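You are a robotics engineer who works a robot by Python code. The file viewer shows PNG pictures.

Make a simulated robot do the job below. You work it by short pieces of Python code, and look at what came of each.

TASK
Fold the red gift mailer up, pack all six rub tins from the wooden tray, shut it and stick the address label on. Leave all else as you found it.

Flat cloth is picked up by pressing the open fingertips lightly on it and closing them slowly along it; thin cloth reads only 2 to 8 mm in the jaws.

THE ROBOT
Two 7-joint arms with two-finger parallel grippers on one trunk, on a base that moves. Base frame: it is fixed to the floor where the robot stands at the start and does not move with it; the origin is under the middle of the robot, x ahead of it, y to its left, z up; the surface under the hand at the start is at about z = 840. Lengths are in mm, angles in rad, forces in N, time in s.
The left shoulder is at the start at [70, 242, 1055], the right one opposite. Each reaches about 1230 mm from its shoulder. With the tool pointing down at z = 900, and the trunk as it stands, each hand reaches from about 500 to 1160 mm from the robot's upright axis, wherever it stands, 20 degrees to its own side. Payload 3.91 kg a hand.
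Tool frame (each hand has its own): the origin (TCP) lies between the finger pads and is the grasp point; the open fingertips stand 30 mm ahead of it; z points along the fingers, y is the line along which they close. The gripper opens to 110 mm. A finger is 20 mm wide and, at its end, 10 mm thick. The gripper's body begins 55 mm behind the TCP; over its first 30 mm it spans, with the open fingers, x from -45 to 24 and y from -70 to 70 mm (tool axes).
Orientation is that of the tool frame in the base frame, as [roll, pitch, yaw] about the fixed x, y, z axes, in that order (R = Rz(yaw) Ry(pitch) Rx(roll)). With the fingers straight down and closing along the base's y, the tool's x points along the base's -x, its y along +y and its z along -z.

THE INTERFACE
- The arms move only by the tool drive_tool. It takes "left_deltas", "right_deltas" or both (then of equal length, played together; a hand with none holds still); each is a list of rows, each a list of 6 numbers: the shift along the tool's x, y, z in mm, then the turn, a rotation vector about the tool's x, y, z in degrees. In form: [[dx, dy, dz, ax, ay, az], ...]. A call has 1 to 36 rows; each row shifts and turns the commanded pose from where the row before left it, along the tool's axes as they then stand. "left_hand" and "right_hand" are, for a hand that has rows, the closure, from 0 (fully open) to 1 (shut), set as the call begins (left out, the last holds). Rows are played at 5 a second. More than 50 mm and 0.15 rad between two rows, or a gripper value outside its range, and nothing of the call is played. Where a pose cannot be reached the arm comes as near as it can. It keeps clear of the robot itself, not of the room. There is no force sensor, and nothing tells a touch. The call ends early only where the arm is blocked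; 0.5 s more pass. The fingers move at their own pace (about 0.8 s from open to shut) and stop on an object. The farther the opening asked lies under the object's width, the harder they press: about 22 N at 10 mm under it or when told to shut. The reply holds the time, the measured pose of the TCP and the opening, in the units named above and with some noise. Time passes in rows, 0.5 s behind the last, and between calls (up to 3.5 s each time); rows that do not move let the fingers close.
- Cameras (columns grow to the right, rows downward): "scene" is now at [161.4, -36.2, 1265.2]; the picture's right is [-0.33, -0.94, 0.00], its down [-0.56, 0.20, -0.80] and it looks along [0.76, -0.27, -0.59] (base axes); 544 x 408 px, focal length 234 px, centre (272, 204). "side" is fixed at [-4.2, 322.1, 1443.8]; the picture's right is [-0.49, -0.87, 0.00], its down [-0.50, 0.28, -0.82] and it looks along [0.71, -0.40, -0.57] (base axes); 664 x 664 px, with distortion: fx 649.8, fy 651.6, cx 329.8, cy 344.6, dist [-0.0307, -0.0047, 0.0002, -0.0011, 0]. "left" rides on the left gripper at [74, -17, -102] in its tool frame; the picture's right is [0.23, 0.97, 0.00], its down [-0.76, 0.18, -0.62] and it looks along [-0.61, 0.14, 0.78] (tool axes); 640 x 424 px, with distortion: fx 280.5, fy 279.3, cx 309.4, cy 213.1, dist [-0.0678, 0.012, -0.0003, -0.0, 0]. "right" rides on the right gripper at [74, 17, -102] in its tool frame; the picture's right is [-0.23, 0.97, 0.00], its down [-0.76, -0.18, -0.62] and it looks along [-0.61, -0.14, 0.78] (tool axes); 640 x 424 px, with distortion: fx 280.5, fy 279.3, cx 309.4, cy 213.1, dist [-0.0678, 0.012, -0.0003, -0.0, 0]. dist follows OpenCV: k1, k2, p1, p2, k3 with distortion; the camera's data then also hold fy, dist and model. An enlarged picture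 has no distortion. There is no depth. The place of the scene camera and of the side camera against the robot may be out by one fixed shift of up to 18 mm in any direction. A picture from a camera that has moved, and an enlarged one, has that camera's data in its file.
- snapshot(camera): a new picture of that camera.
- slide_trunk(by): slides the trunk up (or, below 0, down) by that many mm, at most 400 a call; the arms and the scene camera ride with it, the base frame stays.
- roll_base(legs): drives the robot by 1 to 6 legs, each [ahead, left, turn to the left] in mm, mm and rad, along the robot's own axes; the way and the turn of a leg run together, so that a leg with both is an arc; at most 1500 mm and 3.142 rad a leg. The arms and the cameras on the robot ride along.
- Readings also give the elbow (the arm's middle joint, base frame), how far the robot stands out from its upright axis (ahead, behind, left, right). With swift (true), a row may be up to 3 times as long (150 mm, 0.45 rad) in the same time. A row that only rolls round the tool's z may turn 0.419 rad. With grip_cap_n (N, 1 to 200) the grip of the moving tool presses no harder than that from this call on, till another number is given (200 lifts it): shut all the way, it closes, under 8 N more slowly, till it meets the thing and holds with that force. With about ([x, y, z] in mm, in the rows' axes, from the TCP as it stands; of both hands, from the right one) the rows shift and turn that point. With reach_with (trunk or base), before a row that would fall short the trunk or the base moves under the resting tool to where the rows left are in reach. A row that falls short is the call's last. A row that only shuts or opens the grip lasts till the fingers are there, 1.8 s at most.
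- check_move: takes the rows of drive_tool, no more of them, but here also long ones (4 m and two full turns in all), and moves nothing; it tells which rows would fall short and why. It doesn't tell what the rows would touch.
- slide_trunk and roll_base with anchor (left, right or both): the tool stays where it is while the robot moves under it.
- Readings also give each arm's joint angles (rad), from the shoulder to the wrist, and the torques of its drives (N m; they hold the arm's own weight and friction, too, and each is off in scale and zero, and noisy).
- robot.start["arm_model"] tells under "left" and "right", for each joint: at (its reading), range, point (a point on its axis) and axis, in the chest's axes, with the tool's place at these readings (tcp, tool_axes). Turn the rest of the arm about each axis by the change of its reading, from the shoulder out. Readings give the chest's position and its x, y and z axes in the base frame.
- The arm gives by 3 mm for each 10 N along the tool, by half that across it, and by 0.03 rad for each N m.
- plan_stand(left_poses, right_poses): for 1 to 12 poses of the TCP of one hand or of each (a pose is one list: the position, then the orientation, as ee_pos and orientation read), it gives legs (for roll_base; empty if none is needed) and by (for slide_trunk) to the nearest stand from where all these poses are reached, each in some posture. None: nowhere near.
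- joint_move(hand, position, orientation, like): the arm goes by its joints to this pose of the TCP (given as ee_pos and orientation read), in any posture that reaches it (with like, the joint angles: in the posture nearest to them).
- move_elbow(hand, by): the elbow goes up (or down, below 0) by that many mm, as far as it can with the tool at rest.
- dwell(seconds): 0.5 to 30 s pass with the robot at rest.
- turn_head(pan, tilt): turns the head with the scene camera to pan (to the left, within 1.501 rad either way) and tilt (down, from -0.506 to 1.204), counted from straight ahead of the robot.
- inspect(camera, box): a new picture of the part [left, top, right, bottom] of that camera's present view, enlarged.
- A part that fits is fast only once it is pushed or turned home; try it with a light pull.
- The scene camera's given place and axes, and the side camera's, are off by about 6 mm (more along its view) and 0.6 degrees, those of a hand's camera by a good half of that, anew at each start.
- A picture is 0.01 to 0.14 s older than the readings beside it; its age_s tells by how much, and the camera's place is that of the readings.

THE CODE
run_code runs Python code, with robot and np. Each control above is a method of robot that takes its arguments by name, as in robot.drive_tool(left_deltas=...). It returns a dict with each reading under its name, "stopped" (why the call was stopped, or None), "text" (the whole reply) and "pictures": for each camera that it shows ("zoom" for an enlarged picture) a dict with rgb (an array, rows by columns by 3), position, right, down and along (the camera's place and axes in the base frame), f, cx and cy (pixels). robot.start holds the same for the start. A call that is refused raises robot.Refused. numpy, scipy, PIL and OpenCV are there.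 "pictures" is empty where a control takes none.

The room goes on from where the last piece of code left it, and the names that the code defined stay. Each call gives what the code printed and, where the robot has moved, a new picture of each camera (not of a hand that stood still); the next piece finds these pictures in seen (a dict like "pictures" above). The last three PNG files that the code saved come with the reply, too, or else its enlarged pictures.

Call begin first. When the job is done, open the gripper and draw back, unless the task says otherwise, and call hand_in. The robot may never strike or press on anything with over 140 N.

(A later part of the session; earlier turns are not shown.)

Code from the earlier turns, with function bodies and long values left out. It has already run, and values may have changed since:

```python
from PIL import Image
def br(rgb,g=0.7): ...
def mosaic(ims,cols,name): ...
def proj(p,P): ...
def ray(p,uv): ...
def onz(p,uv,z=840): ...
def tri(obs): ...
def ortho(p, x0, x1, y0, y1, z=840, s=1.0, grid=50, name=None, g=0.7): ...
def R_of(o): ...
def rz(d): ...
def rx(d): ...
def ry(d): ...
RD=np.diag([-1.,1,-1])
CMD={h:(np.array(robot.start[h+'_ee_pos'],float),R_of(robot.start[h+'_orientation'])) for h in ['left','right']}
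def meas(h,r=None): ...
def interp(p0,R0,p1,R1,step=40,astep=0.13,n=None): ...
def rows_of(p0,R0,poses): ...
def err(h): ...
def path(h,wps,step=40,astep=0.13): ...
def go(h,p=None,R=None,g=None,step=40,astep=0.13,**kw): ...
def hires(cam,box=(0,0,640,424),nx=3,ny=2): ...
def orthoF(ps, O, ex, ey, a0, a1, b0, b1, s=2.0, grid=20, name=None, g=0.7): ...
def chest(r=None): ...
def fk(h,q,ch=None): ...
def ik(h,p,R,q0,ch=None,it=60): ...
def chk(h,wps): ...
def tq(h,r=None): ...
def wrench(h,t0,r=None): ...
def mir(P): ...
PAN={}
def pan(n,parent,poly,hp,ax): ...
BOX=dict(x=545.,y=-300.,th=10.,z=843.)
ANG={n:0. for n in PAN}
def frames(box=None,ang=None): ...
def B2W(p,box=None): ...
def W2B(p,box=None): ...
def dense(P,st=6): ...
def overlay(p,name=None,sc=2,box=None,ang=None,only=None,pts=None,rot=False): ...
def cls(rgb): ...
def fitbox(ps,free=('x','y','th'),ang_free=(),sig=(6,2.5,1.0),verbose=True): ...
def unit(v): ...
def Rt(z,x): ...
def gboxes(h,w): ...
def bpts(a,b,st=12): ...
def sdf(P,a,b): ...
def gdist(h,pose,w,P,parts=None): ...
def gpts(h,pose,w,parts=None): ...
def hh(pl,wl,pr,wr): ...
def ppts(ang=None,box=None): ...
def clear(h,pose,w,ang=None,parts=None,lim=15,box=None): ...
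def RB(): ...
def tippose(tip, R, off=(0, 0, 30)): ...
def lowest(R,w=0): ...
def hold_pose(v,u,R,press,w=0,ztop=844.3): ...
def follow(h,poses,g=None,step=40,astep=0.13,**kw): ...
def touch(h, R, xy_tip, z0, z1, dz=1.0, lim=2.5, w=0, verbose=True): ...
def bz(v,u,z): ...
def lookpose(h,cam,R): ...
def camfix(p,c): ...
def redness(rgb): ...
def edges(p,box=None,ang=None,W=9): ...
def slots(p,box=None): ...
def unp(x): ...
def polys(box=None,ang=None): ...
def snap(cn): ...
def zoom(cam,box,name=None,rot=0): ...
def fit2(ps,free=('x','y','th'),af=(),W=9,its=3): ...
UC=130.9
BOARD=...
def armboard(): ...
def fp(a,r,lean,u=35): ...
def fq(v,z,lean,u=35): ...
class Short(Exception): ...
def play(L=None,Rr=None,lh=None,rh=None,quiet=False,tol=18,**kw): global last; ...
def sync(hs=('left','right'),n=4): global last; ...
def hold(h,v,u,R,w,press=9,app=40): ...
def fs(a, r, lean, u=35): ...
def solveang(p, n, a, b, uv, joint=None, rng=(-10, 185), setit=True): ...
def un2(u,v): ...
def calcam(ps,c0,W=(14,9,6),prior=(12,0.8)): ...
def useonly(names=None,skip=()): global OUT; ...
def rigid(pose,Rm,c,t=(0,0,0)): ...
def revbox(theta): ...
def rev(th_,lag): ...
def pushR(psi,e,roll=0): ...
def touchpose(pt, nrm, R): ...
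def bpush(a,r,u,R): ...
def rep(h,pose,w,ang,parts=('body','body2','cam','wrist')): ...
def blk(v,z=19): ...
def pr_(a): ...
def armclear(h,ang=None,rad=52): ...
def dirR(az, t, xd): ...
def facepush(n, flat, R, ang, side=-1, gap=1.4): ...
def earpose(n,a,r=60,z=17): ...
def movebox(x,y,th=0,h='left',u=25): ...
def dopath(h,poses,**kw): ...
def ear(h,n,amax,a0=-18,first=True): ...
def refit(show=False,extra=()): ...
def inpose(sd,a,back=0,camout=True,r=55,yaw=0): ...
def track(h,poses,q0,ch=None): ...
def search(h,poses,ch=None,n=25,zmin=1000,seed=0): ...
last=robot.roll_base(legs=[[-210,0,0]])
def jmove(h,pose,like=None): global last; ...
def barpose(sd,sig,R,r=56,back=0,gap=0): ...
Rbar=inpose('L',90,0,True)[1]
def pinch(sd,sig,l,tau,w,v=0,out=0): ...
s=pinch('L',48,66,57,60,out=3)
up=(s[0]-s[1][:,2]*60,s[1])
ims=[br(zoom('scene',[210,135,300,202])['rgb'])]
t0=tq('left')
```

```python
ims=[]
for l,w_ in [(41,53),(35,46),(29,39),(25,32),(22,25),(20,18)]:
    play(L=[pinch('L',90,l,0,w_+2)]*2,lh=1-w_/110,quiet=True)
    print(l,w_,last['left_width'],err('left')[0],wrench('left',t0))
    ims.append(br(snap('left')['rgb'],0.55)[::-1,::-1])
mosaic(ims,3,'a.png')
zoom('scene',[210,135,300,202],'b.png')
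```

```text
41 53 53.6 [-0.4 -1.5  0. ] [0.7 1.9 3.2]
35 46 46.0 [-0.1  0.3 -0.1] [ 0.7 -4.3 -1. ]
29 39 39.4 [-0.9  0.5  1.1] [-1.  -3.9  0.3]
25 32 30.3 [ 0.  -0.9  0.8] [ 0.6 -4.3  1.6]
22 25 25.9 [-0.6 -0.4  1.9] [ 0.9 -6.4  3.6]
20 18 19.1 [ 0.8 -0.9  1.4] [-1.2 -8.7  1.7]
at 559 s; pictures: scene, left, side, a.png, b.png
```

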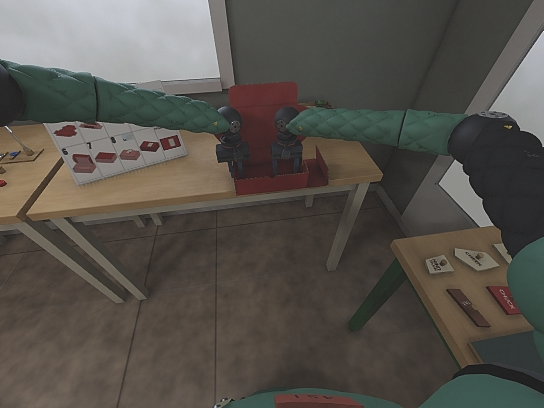

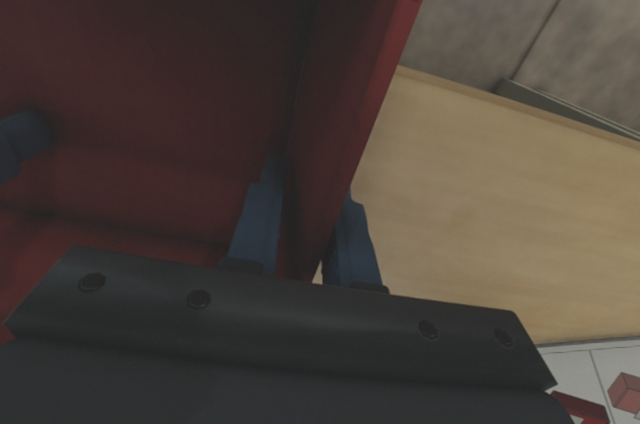

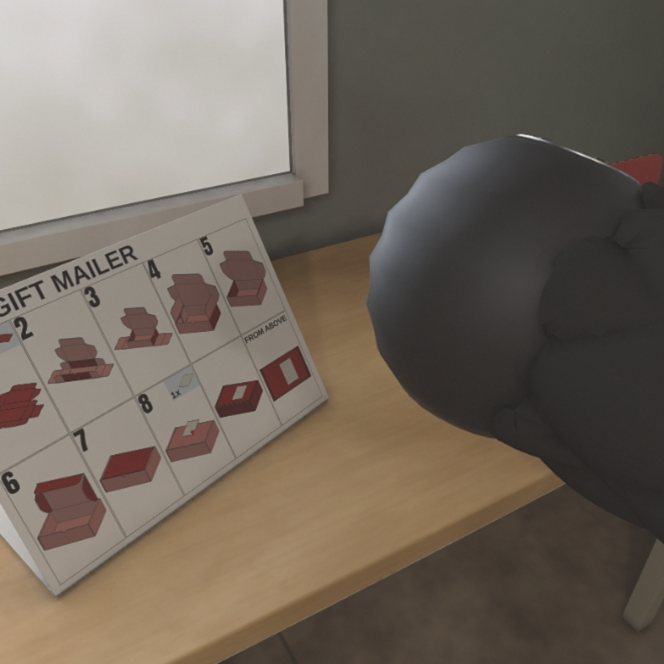

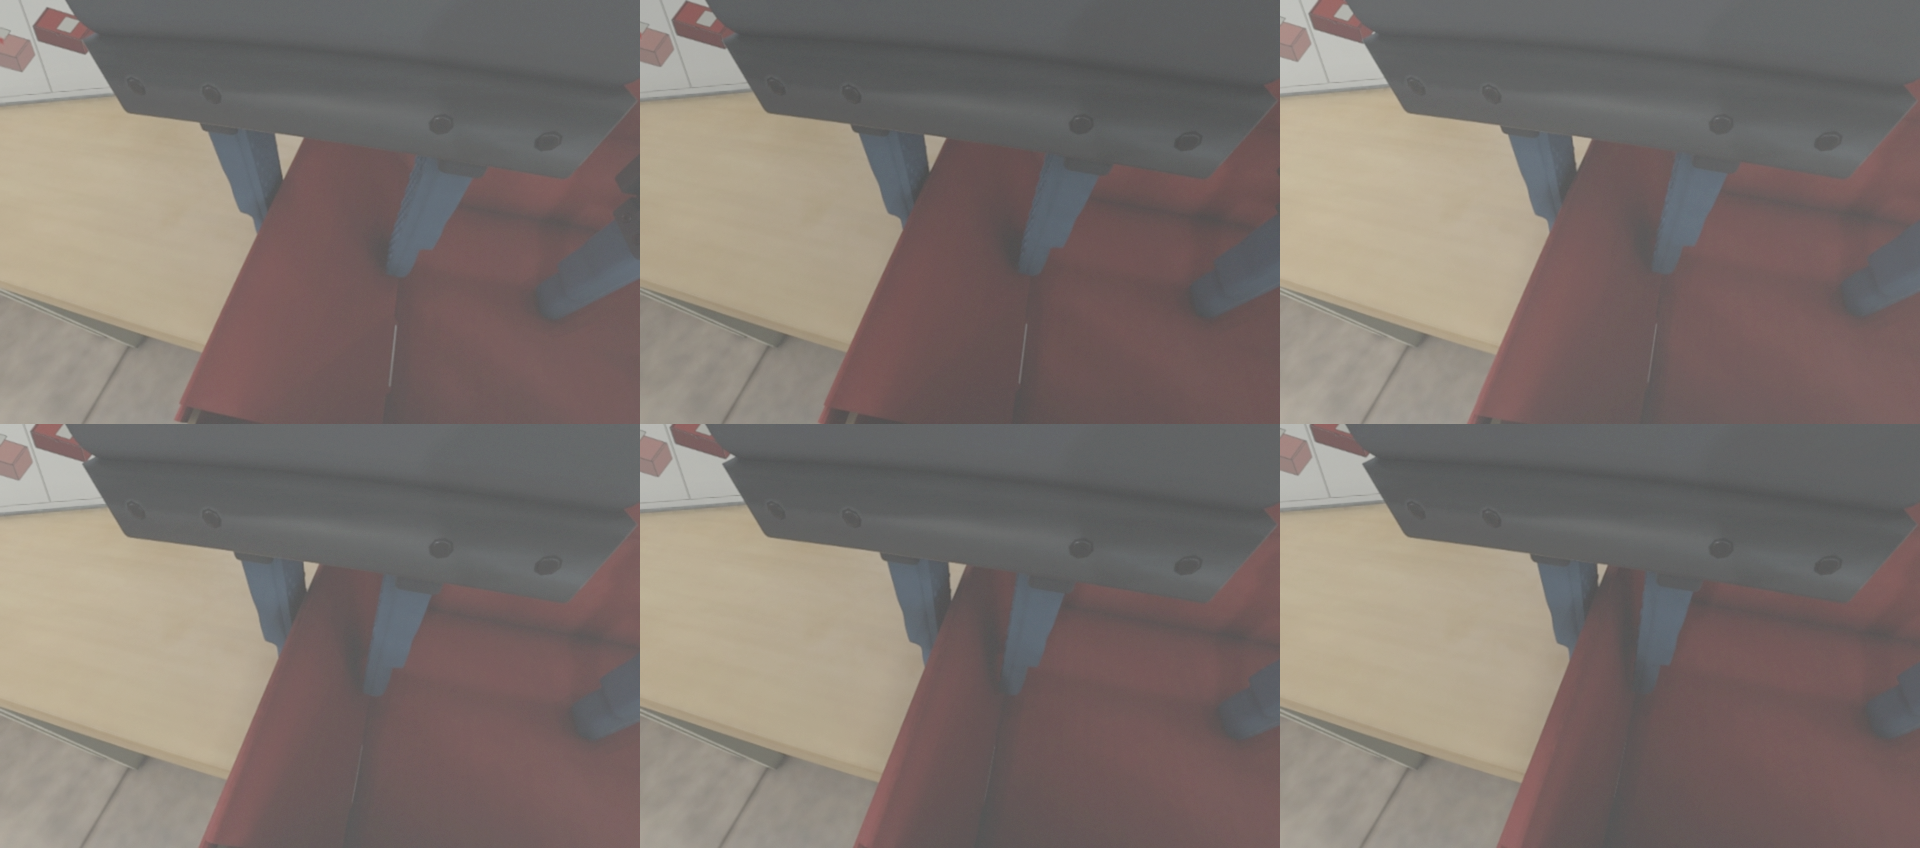

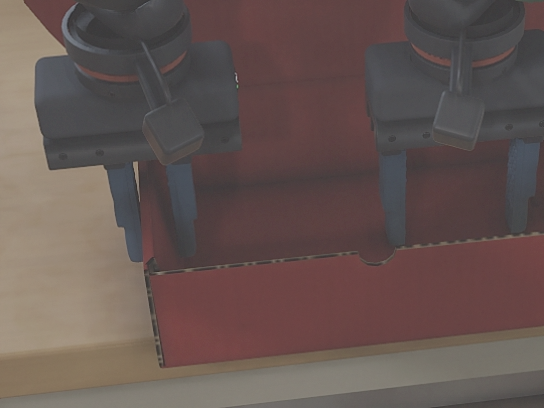

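```python
play(L=[pinch('L',90,17,0,14)]*2,lh=1-12/110); print(wrench('left',t0))
play(L=[pinch('L',90,17,0,9.5)]*3,lh=1.0); print(wrench('left',t0))
play(lh=1.0)
p=zoom('left',[230,0,400,200]); Image.fromarray(br(p['rgb'],0.5)[::-1,::-1]).save('a.png')
zoom('scene',[215,150,265,195],'b.png')
```

```text
left [ 413.1 -226.1  890.9] err [-0.4 -1.7  2.1] [-0.6  0.2 -0. ] w 13.7
[-0.8 -8.   4.4]
left [ 412.4 -223.   889.8] err [-1.1 -0.9  1. ] [ 0.   0.1 -0. ] w 8.7
[ 1.5 -8.5  1.3]
left [ 412.4 -222.9  889.7] err [-1.1 -0.8  1. ] [ 0.1  0.1 -0. ] w 8.6
at 561 s; pictures: scene, left, side, a.png, b.png
```

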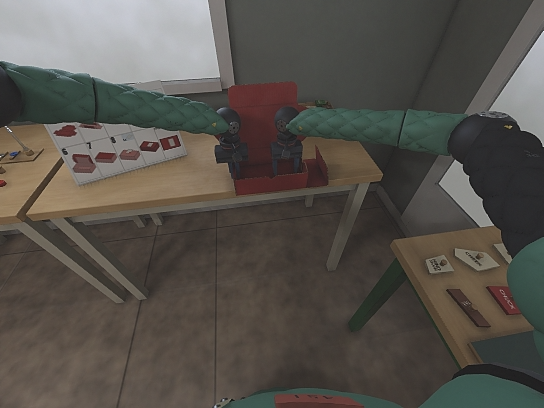

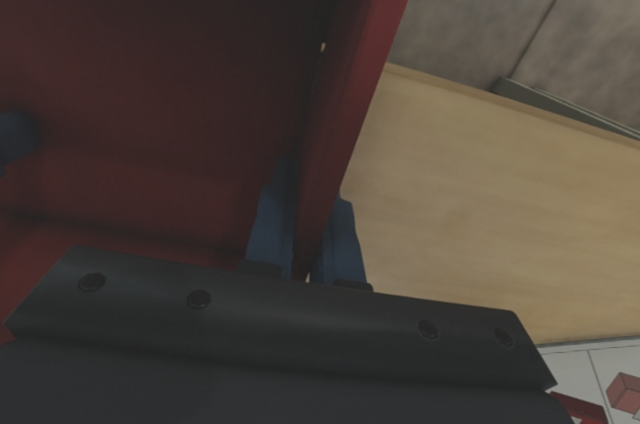

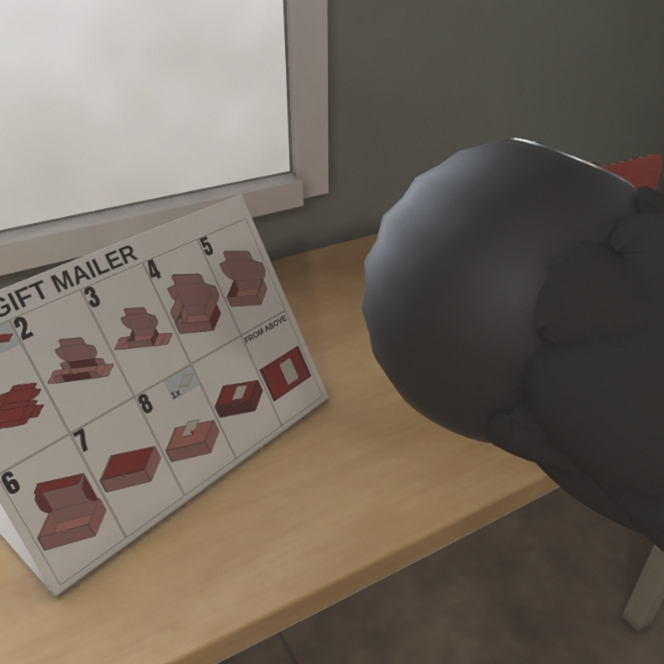

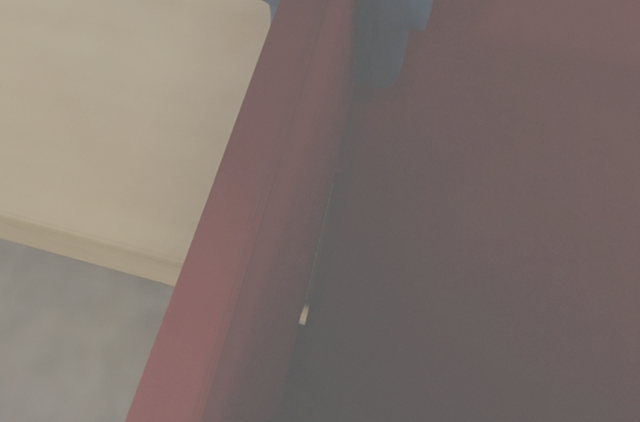

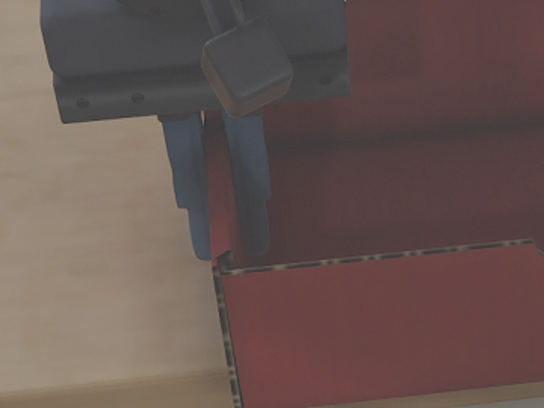

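```python
play(lh=1-26/110)
last=robot.dwell(seconds=1.0)
p=zoom('left',[200,0,440,260]); Image.fromarray(br(p['rgb'],0.5)[::-1,::-1]).save('a.png')
zoom('scene',[215,150,265,195],'b.png')
```

```text
left [ 412.5 -222.2  891.3] err [-1.  -0.1  2.5] [ 0.1  0.2 -0. ] w 25.6
at 563 s; pictures: scene, left, side, a.png, b.png
```

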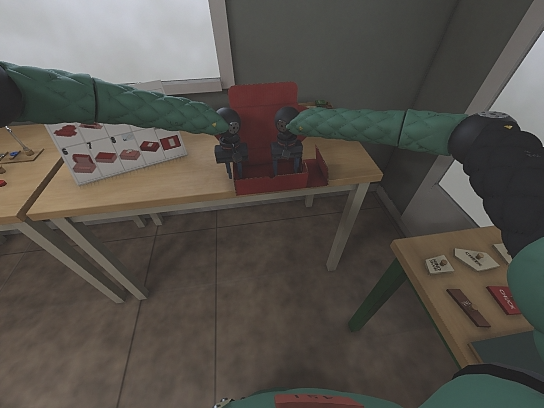

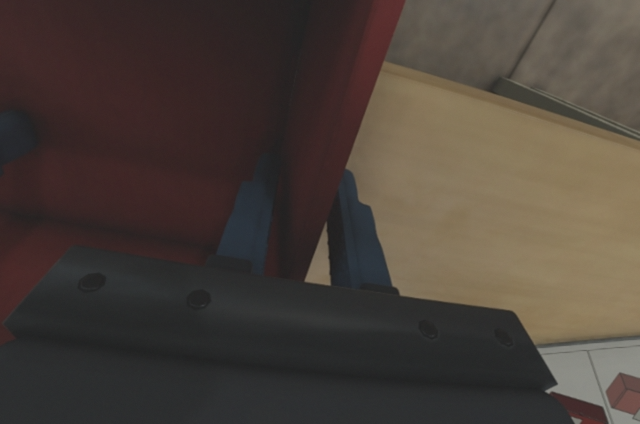

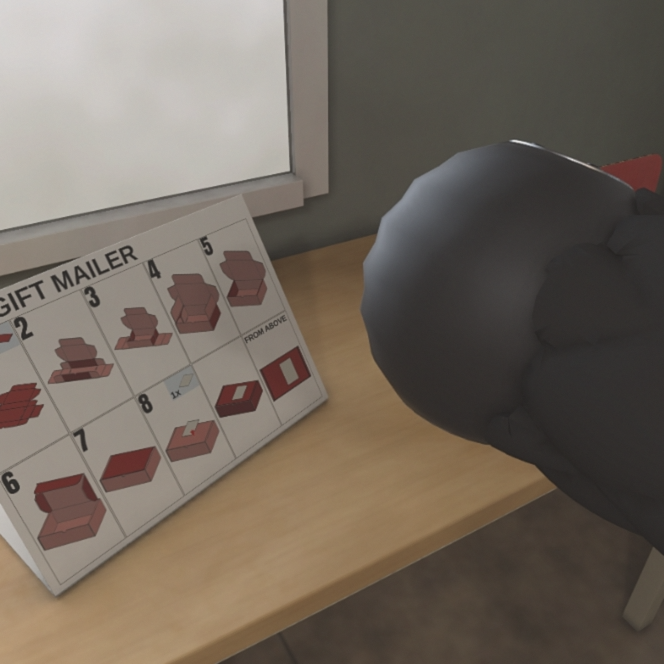

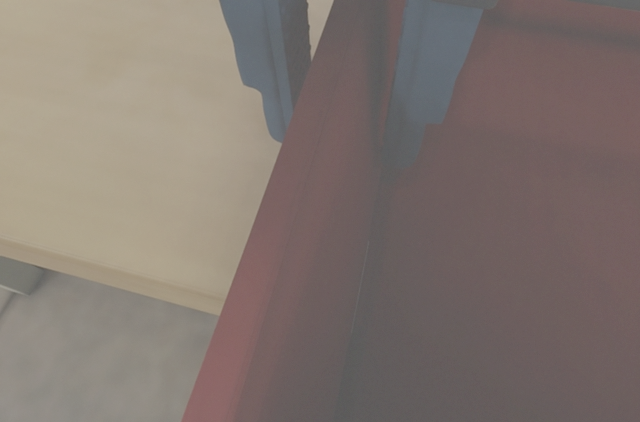

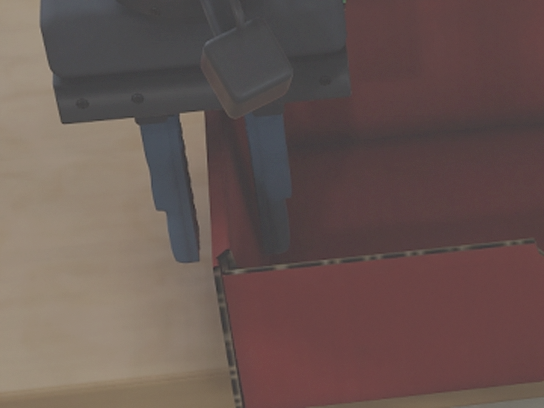

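```python
play(lh=1-50/110)
go('left',CMD['left'][0]+[0,0,100],None)
go('left',[400,-60,1060],RD)
go('right',CMD['right'][0]+[0,0,110],None)
follow('right',[(B2W([-10,-30,170]),RB()@rx(10)@rz(90-180)@RD)]) if False else None
ANG.update(SL=90,TL=90,IL=90)
follow('right',[(B2W([-20,-60,150]),RB()@rx(25)@RD)])
pr=snap('right'); overlay(pr,'a.png',rot=True)
uv=proj(pr,B2W([0,124,10])); print(uv)
p=zoom('right',[max(0,uv[0]-90),max(0,uv[1]-90),min(640,uv[0]+90),uv[1]+90]); Image.fromarray(br(p['rgb'],0.5)[::-1,::-1]).save('b.png')
overlay(zoom('scene',[200,130,340,235]),'c.png')
```

```text
left [ 412.6 -222.   891.1] err [-0.9  0.1  2.4] [ 0.1  0.2 -0. ] w 50.2
left [ 413.9 -223.2  989.1] err [ 0.4 -1.1  0.4] [ 0.1  0.2 -0.1] w 49.8
left [ 400.5  -60.7 1059.7] err [ 0.5 -0.7 -0.3] [ 0.1  0.2 -0.1] w 49.8
right [ 425.4 -417.9  975.8] err [-0.1  1.7 -0.5] [ 0.1  0.1 -0. ] w 70.0
right [ 392.9 -408.9  992.7] err [-0.6  0.7  1. ] [0.1 0.1 0. ] w 70.0
[414.63366834  86.56439546]
at 569 s; pictures: scene, right, left, side, a.png, b.png, c.png
```

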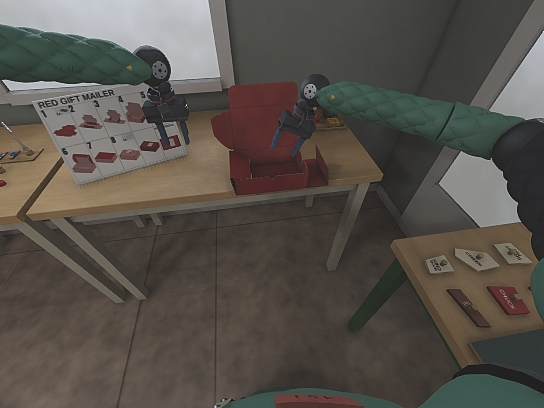

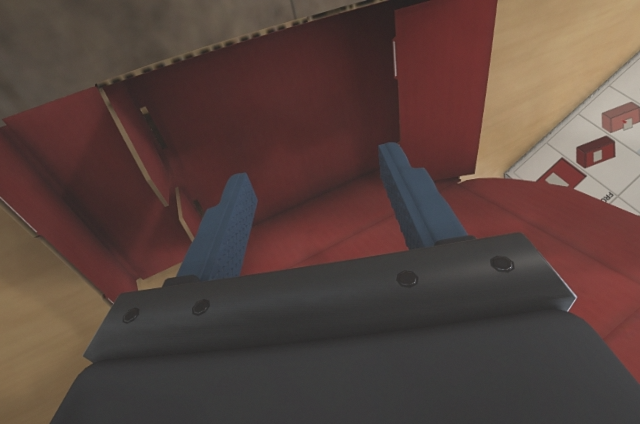

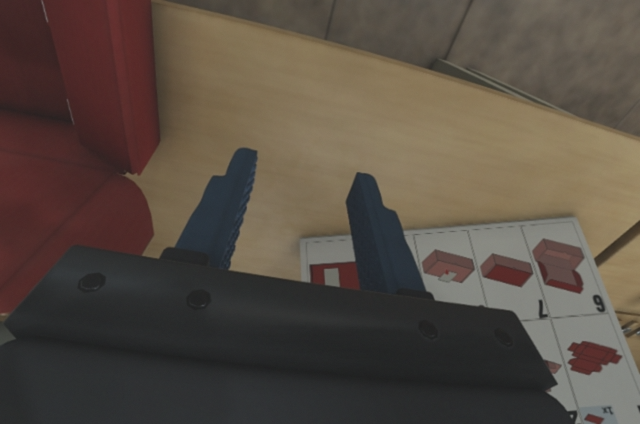

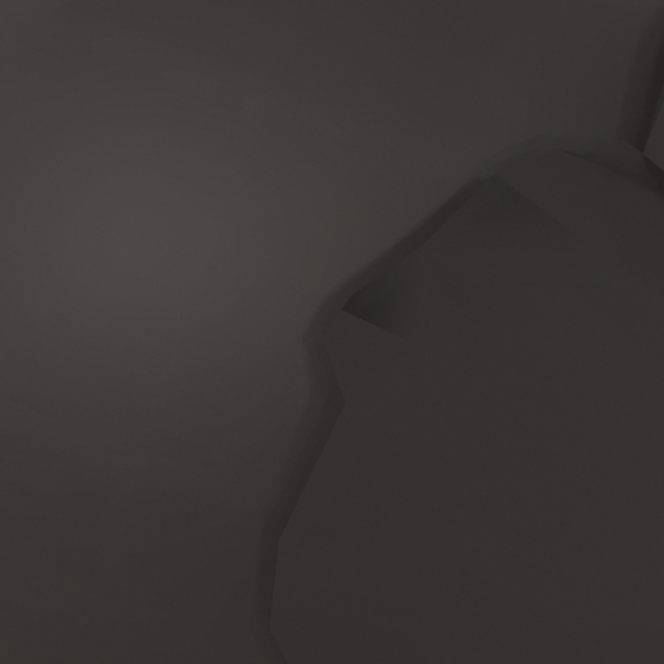

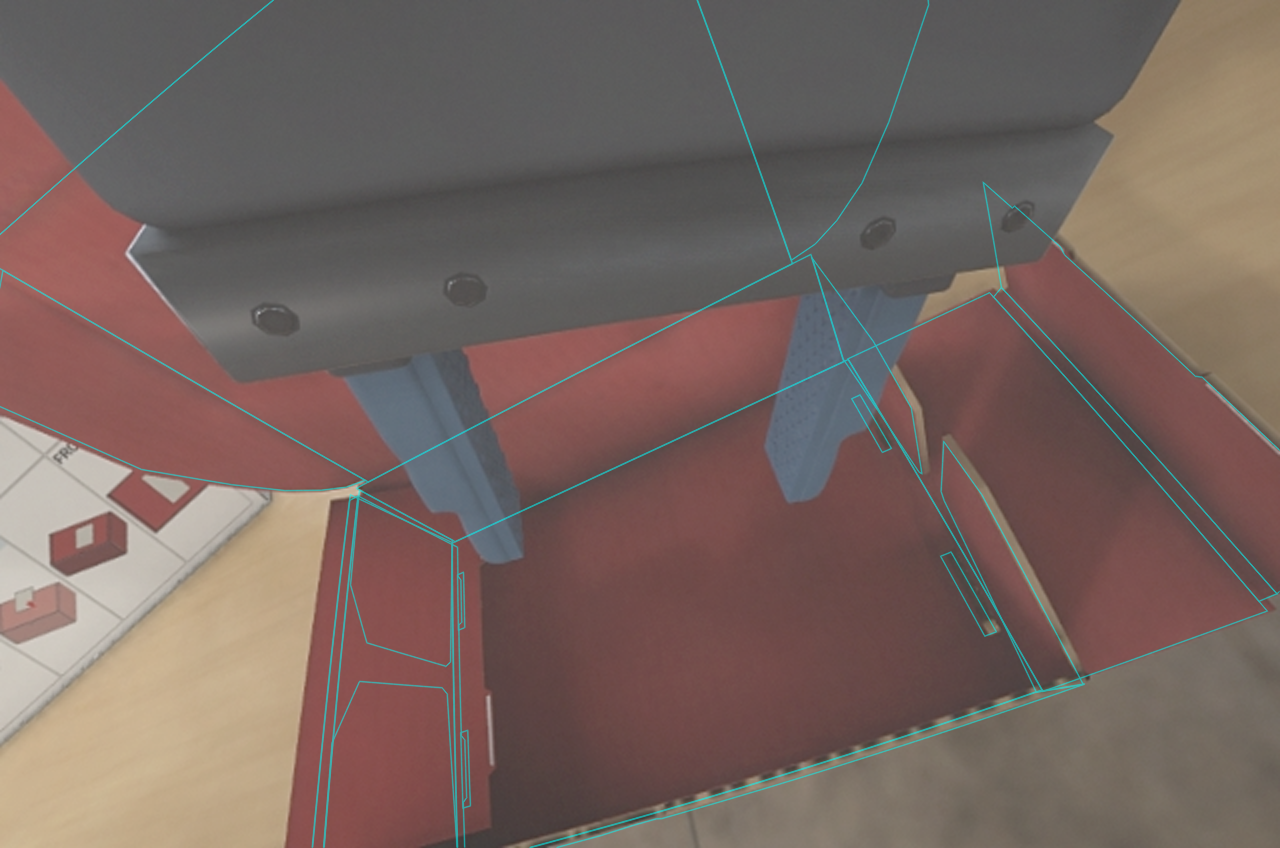

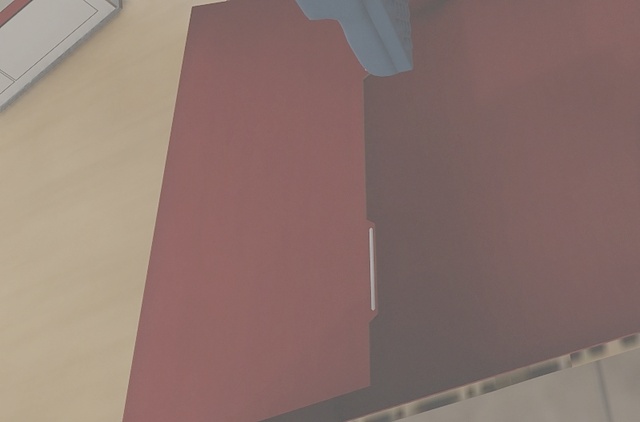

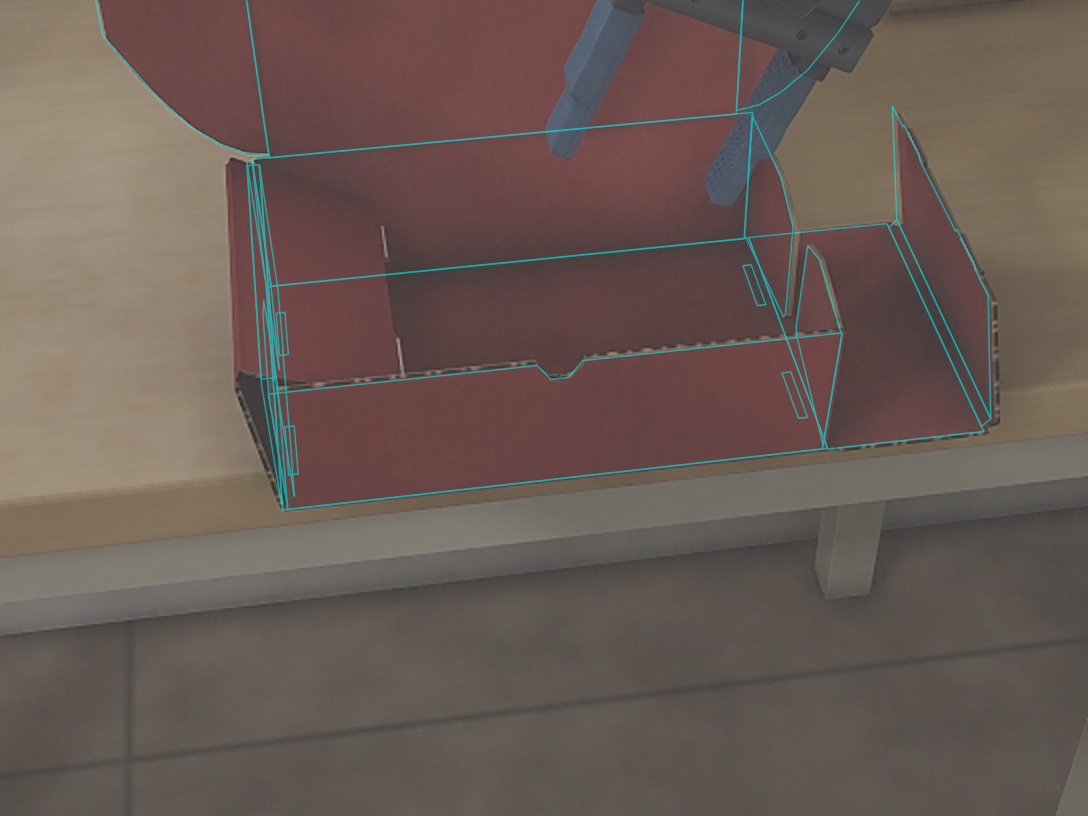

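```python
ANG.update(SL=82,TL=60,IL=60)
Rh=RB()@rz(28)@RD
hp_=hold_pose(-2,-68,Rh,0,70)
print(clear('right',hp_,70,lim=20),hh(pinch('L',90,46,0,52),52,hp_,70))
follow('right',[hold_pose(-2,-68,Rh,-110,70)])
hold('right',-2,-68,Rh,70,press=8,app=40)
s=pinch('L',82,64,12,54,out=3); up=(s[0]-s[1][:,2]*50,s[1])
print(clear('left',s,54,lim=12))
follow('left',[up],g=1-54/110); follow('left',[s],step=12)
follow('left',[pinch('L',86,60,7,54),pinch('L',90,55,2,54),pinch('L',90,43,0,54)],step=4)
overlay(snap('right'),'a.png',rot=True,only=['base','slot0','slot2'])
```

```text
{'base': (2.5, 'f+'), 'eBR': (13.1, 'body'), 'SR': (18.8, 'f-'), 'lid': (17.0, 'body2')} (16.1, 'body')
right [ 411.9 -417.4  984.4] err [0.4 0.2 0.1] [-0.2  0.3 -0.1] w 70.0
right [ 412.9 -416.9  873.6] err [1.4 0.7 7.3] [ 0.1 -0.  -0.1] w 69.6
hold force [-1.7 -0.3 12.4]
{'SL': (4.4, 'f+'), 'TL': (5.3, 'f+'), 'IL': (10.7, 'f+')}
left [ 412.5 -215.9  987.4] err [-1.  -0.6 -1. ] [-0.   0.1 -0.1] w 53.7
left [ 412.8 -226.   939. ] err [-0.7 -0.3 -0.5] [-0.1  0.  -0.1] w 53.7
left [ 413.  -246.2  913.6] err [-0.5 -1.8 -1.1] [-0.1  0.1 -0.1] w 53.9
at 580 s; pictures: scene, right, left, side, a.png
```

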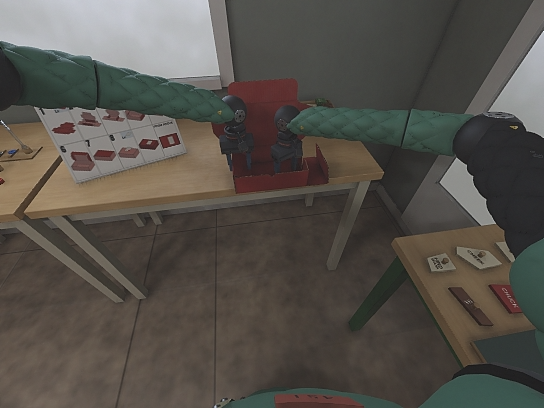

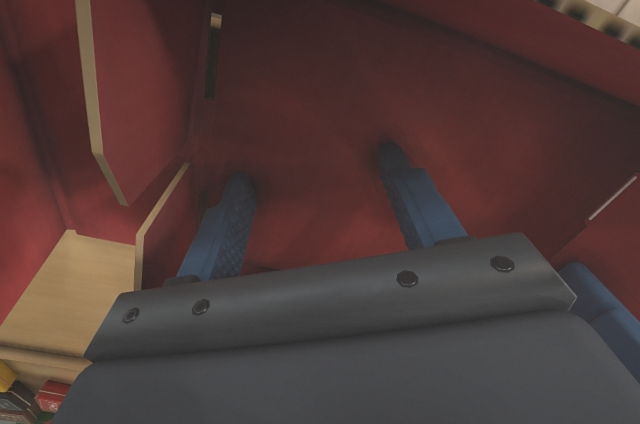

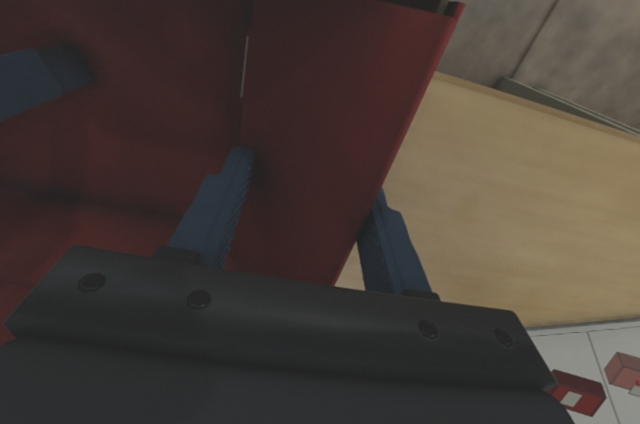

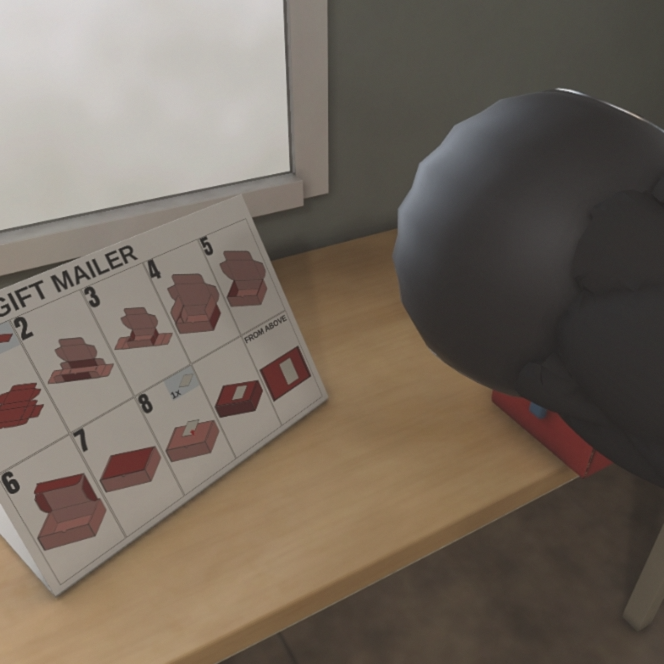

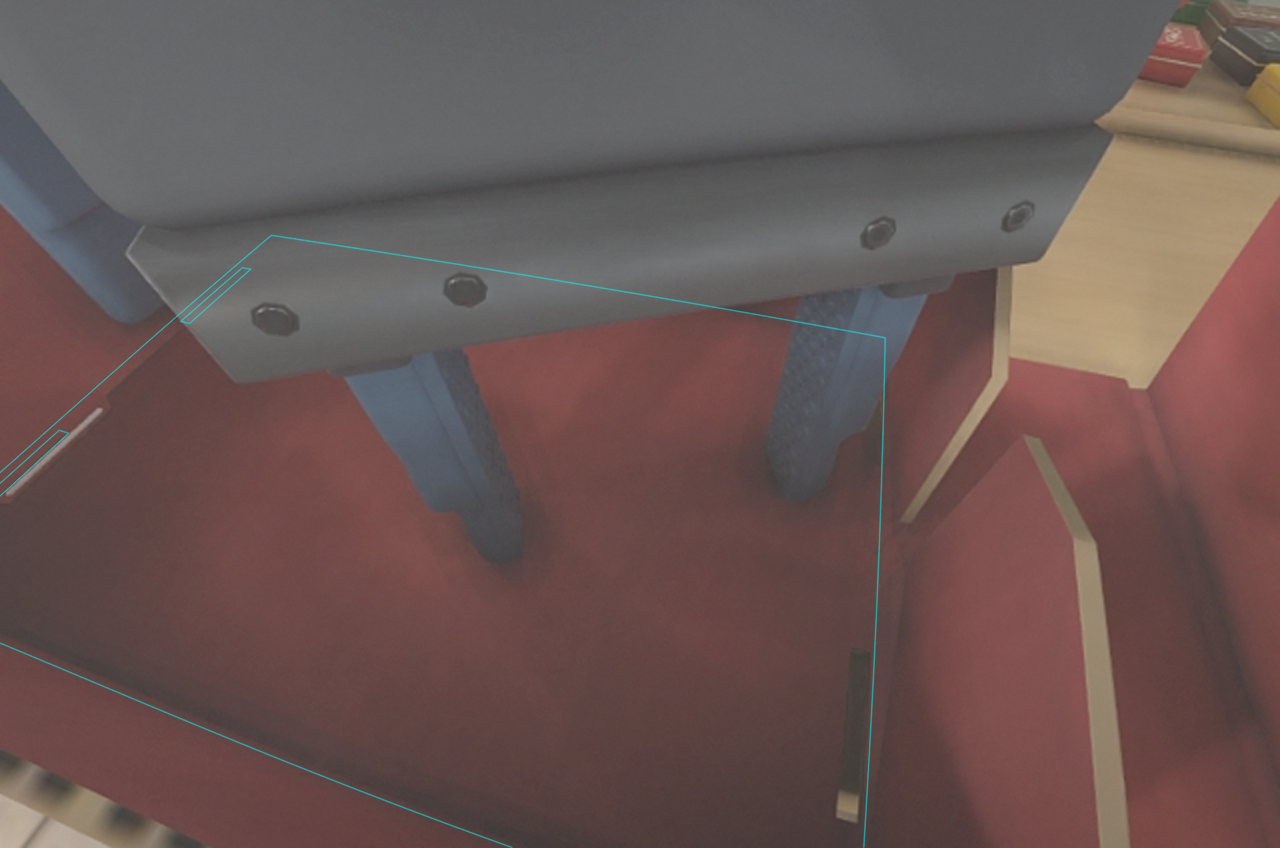

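```python
import inspect as _i
for k,v in PAN.items(): print(k,v['parent'],np.round(v['hp'],1),np.round(v['poly'],1)[:,:2].tolist() if k in('SL','TL','IL','eFL','base','F','lid','tuck','DL') else '')
a=snap('left');b=snap('right');c=snap('side');d=zoom('scene',[200,130,340,235])
mosaic([br(a['rgb']),br(b['rgb'])],2,'a.png'); Image.fromarray(br(d['rgb'])).save('b.png'); Image.fromarray(br(c['rgb'])).save('c.png')
```

```text
base None [0. 0. 0.] [[-84.8, -130.9], [84.8, -130.9], [84.8, 130.9], [-84.8, 130.9]]
F base [-84.8   0.    0. ] [[-84.8, -128.4], [-84.8, 128.4], [-161.1, 128.4], [-161.1, 10.1], [-151.5, 4.0], [-151.5, -4.0], [-161.1, -10.1], [-161.1, -128.4]]
B base [84.8  0.   0. ] 
eFL F [  0.  128.4   0. ] [[-87.3, 128.4], [-87.3, 205.2], [-90.9, 208.3], [-143.4, 208.3], [-156.5, 183.0], [-159.5, 128.4]]
eBL B [  0.  128.4   0. ] 
SL base [  0.  130.9   0. ] [[-85.3, 130.9], [85.3, 130.9], [85.3, 208.8], [-85.3, 208.8]]
TL SL [  0.  208.8   0. ] [[-81.8, 208.8], [81.8, 208.8], [81.8, 214.8], [-81.8, 214.8]]
IL TL [  0.  214.8   0. ] [[-81.8, 214.8], [81.8, 214.8], [78.8, 290.7], [59.6, 290.7], [57.6, 293.2], [31.3, 293.2], [29.3, 290.7], [-29.3, 290.7], [-31.3, 293.2], [-57.6, 293.2], [-59.6, 290.7], [-78.8, 290.7]]
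eFR F [   0.  -128.4    0. ] 
eBR B [   0.  -128.4    0. ] 
SR base [   0.  -130.9    0. ] 
TR SR [   0.  -208.8    0. ] 
IR TR [   0.  -214.8    0. ] 
lid B [161.6   0.    0. ] [[161.6, -119.8], [327.2, -119.8], [327.2, 119.8], [161.6, 119.8]]
tuck lid [327.2   0.    0. ] [[327.2, -116.3], [377.7, -116.3], [391.8, -110.2], [397.8, -96.0], [397.8, 96.0], [391.8, 110.2], [377.7, 116.3], [327.2, 116.3]]
DL lid [  0.  119.8   0. ] [[163.6, 119.8], [165.6, 131.4], [171.7, 142.5], [182.8, 155.7], [202.0, 169.8], [234.3, 188.5], [295.9, 188.5], [320.1, 119.8]]
DR lid [   0.  -119.8    0. ]
at 580 s; pictures: a.png, b.png, c.png
```

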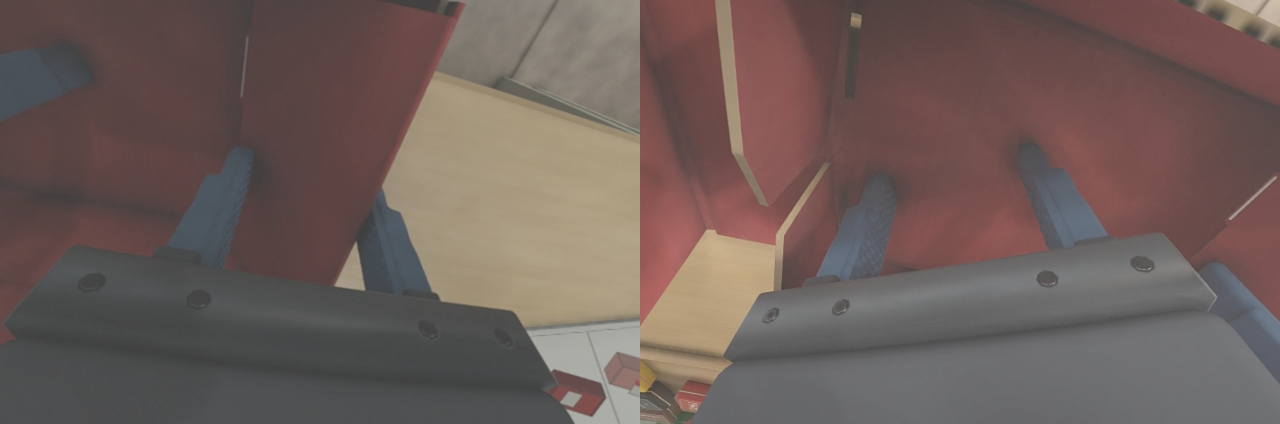

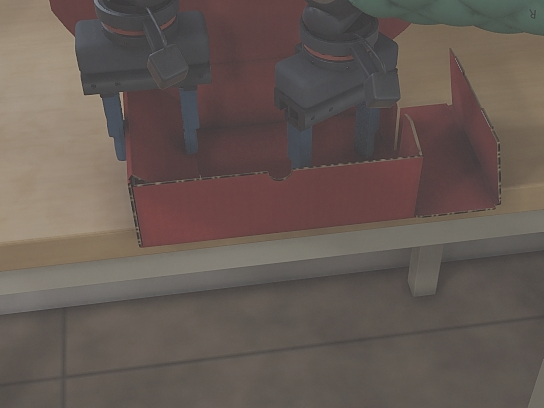

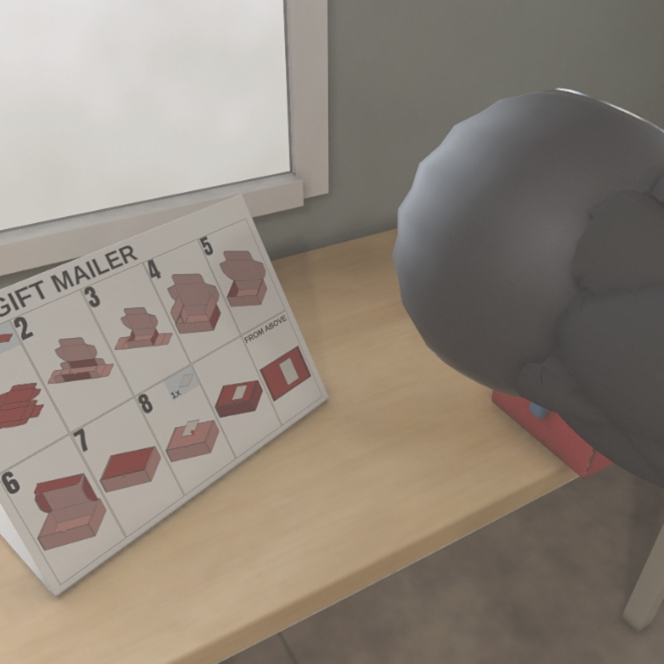

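```python
ims=[]
for l,w_ in [(35,46),(29,39),(25,32),(22,25),(20,18)]:
    play(L=[pinch('L',90,l,0,w_+2)]*2,lh=1-w_/110)
    if w_<=32:
        z=zoom('right',[520,120,640,260]); ims.append(br(z['rgb']))
z=zoom('left',[180,0,480,200]); ims.append(br(z['rgb']))
mosaic(ims,2,'a.png')
```

```text
left [ 412.  -241.7  907.1] err [-1.5 -0.3  0.4] [ 0.   0.1 -0.1] w 46.3
left [ 413.2 -237.7  900.9] err [-0.3  0.2  0.1] [ 0.3  0.1 -0.2] w 37.5
left [ 412.4 -235.   897.6] err [-1.1 -0.6  0.9] [ 0.3  0.1 -0.3] w 31.1
left [ 413.1 -232.6  892.7] err [-0.4 -1.7 -1. ] [-0.3  0.2 -0.1] w 25.2
left [ 412.5 -231.   891.8] err [-1.  -3.6  0. ] [ 0.2  0.3 -0.3] w 16.9
at 583 s; pictures: scene, left, side, a.png
```

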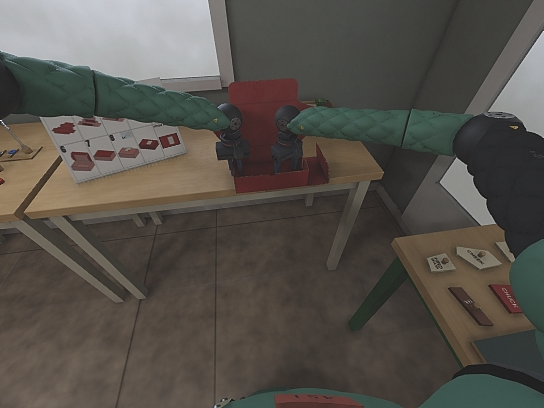

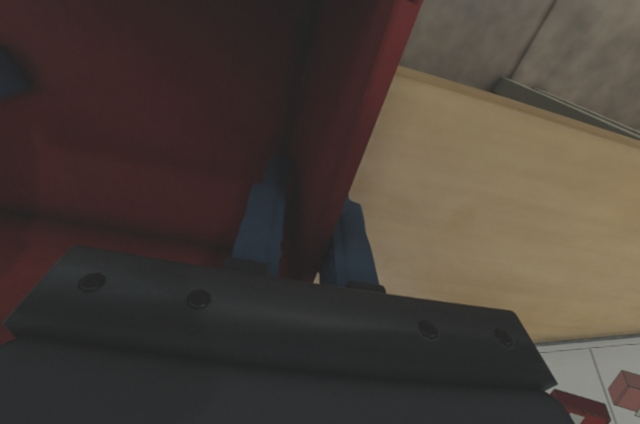

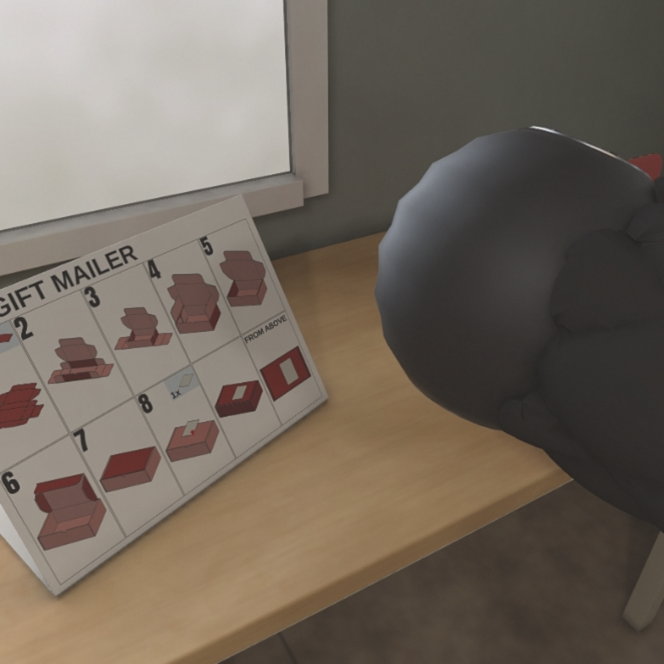

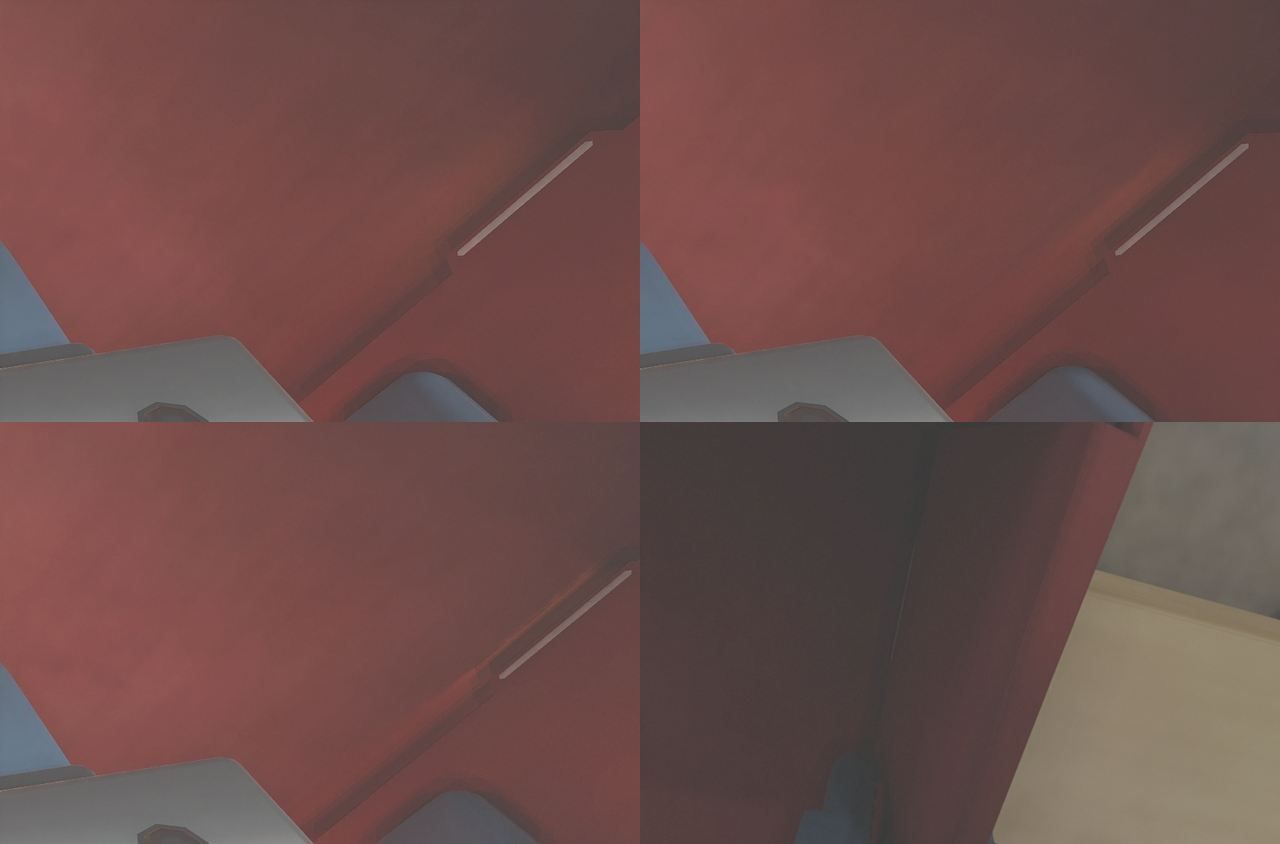

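```python
ims=[]
print(tq('left'),tq('right'))
play(L=[pinch('L',90,18,0,14,out=-1)]*2,lh=1-12/110); print(tq('left'),tq('right'),err('right'))
z=zoom('right',[560,150,640,240]); ims.append(br(z['rgb']))
z=zoom('left',[230,0,380,150]); ims.append(br(z['rgb'],0.5))
play(L=[pinch('L',90,18,0,9.5,out=-1)]*2,lh=1.0); print(tq('left'),tq('right'),err('right'))
z=zoom('right',[560,150,640,240]); ims.append(br(z['rgb']))
z=zoom('left',[230,0,380,150]); ims.append(br(z['rgb'],0.5))
mosaic(ims,2,'a.png')
```

```text
[ 5.361e+01  1.860e+00  1.716e+01 -7.260e+00 -2.500e-01  3.000e-01
 -5.000e-02] [40.06  5.34  9.67  2.67 -0.22 -0.16 -0.05]
left [ 413.2 -226.4  890.4] err [-0.3 -1.   0.6] [ 0.   0.3 -0.2] w 13.2
[ 5.414e+01  3.650e+00  1.614e+01 -7.440e+00 -4.900e-01  7.200e-01
 -4.000e-02] [40.86  5.68 12.07  1.28 -0.12 -0.19 -0.12] (array([ 1.4, -0.9,  7.3]), array([ 0.1, -0. , -0.1]))
left [ 413.7 -224.6  889. ] err [ 0.2 -1.5 -0.8] [ 0.  -0.2 -0.2] w 8.6
[ 5.533e+01  2.690e+00  1.603e+01 -6.150e+00 -1.300e-01  9.800e-01
  1.000e-02] [39.1   5.87  9.76  2.66 -0.46 -0.17  0.07] (array([ 1.4, -0.7,  7.3]), array([ 0. ,  0.1, -0.1]))
at 585 s; pictures: scene, left, side, a.png
```

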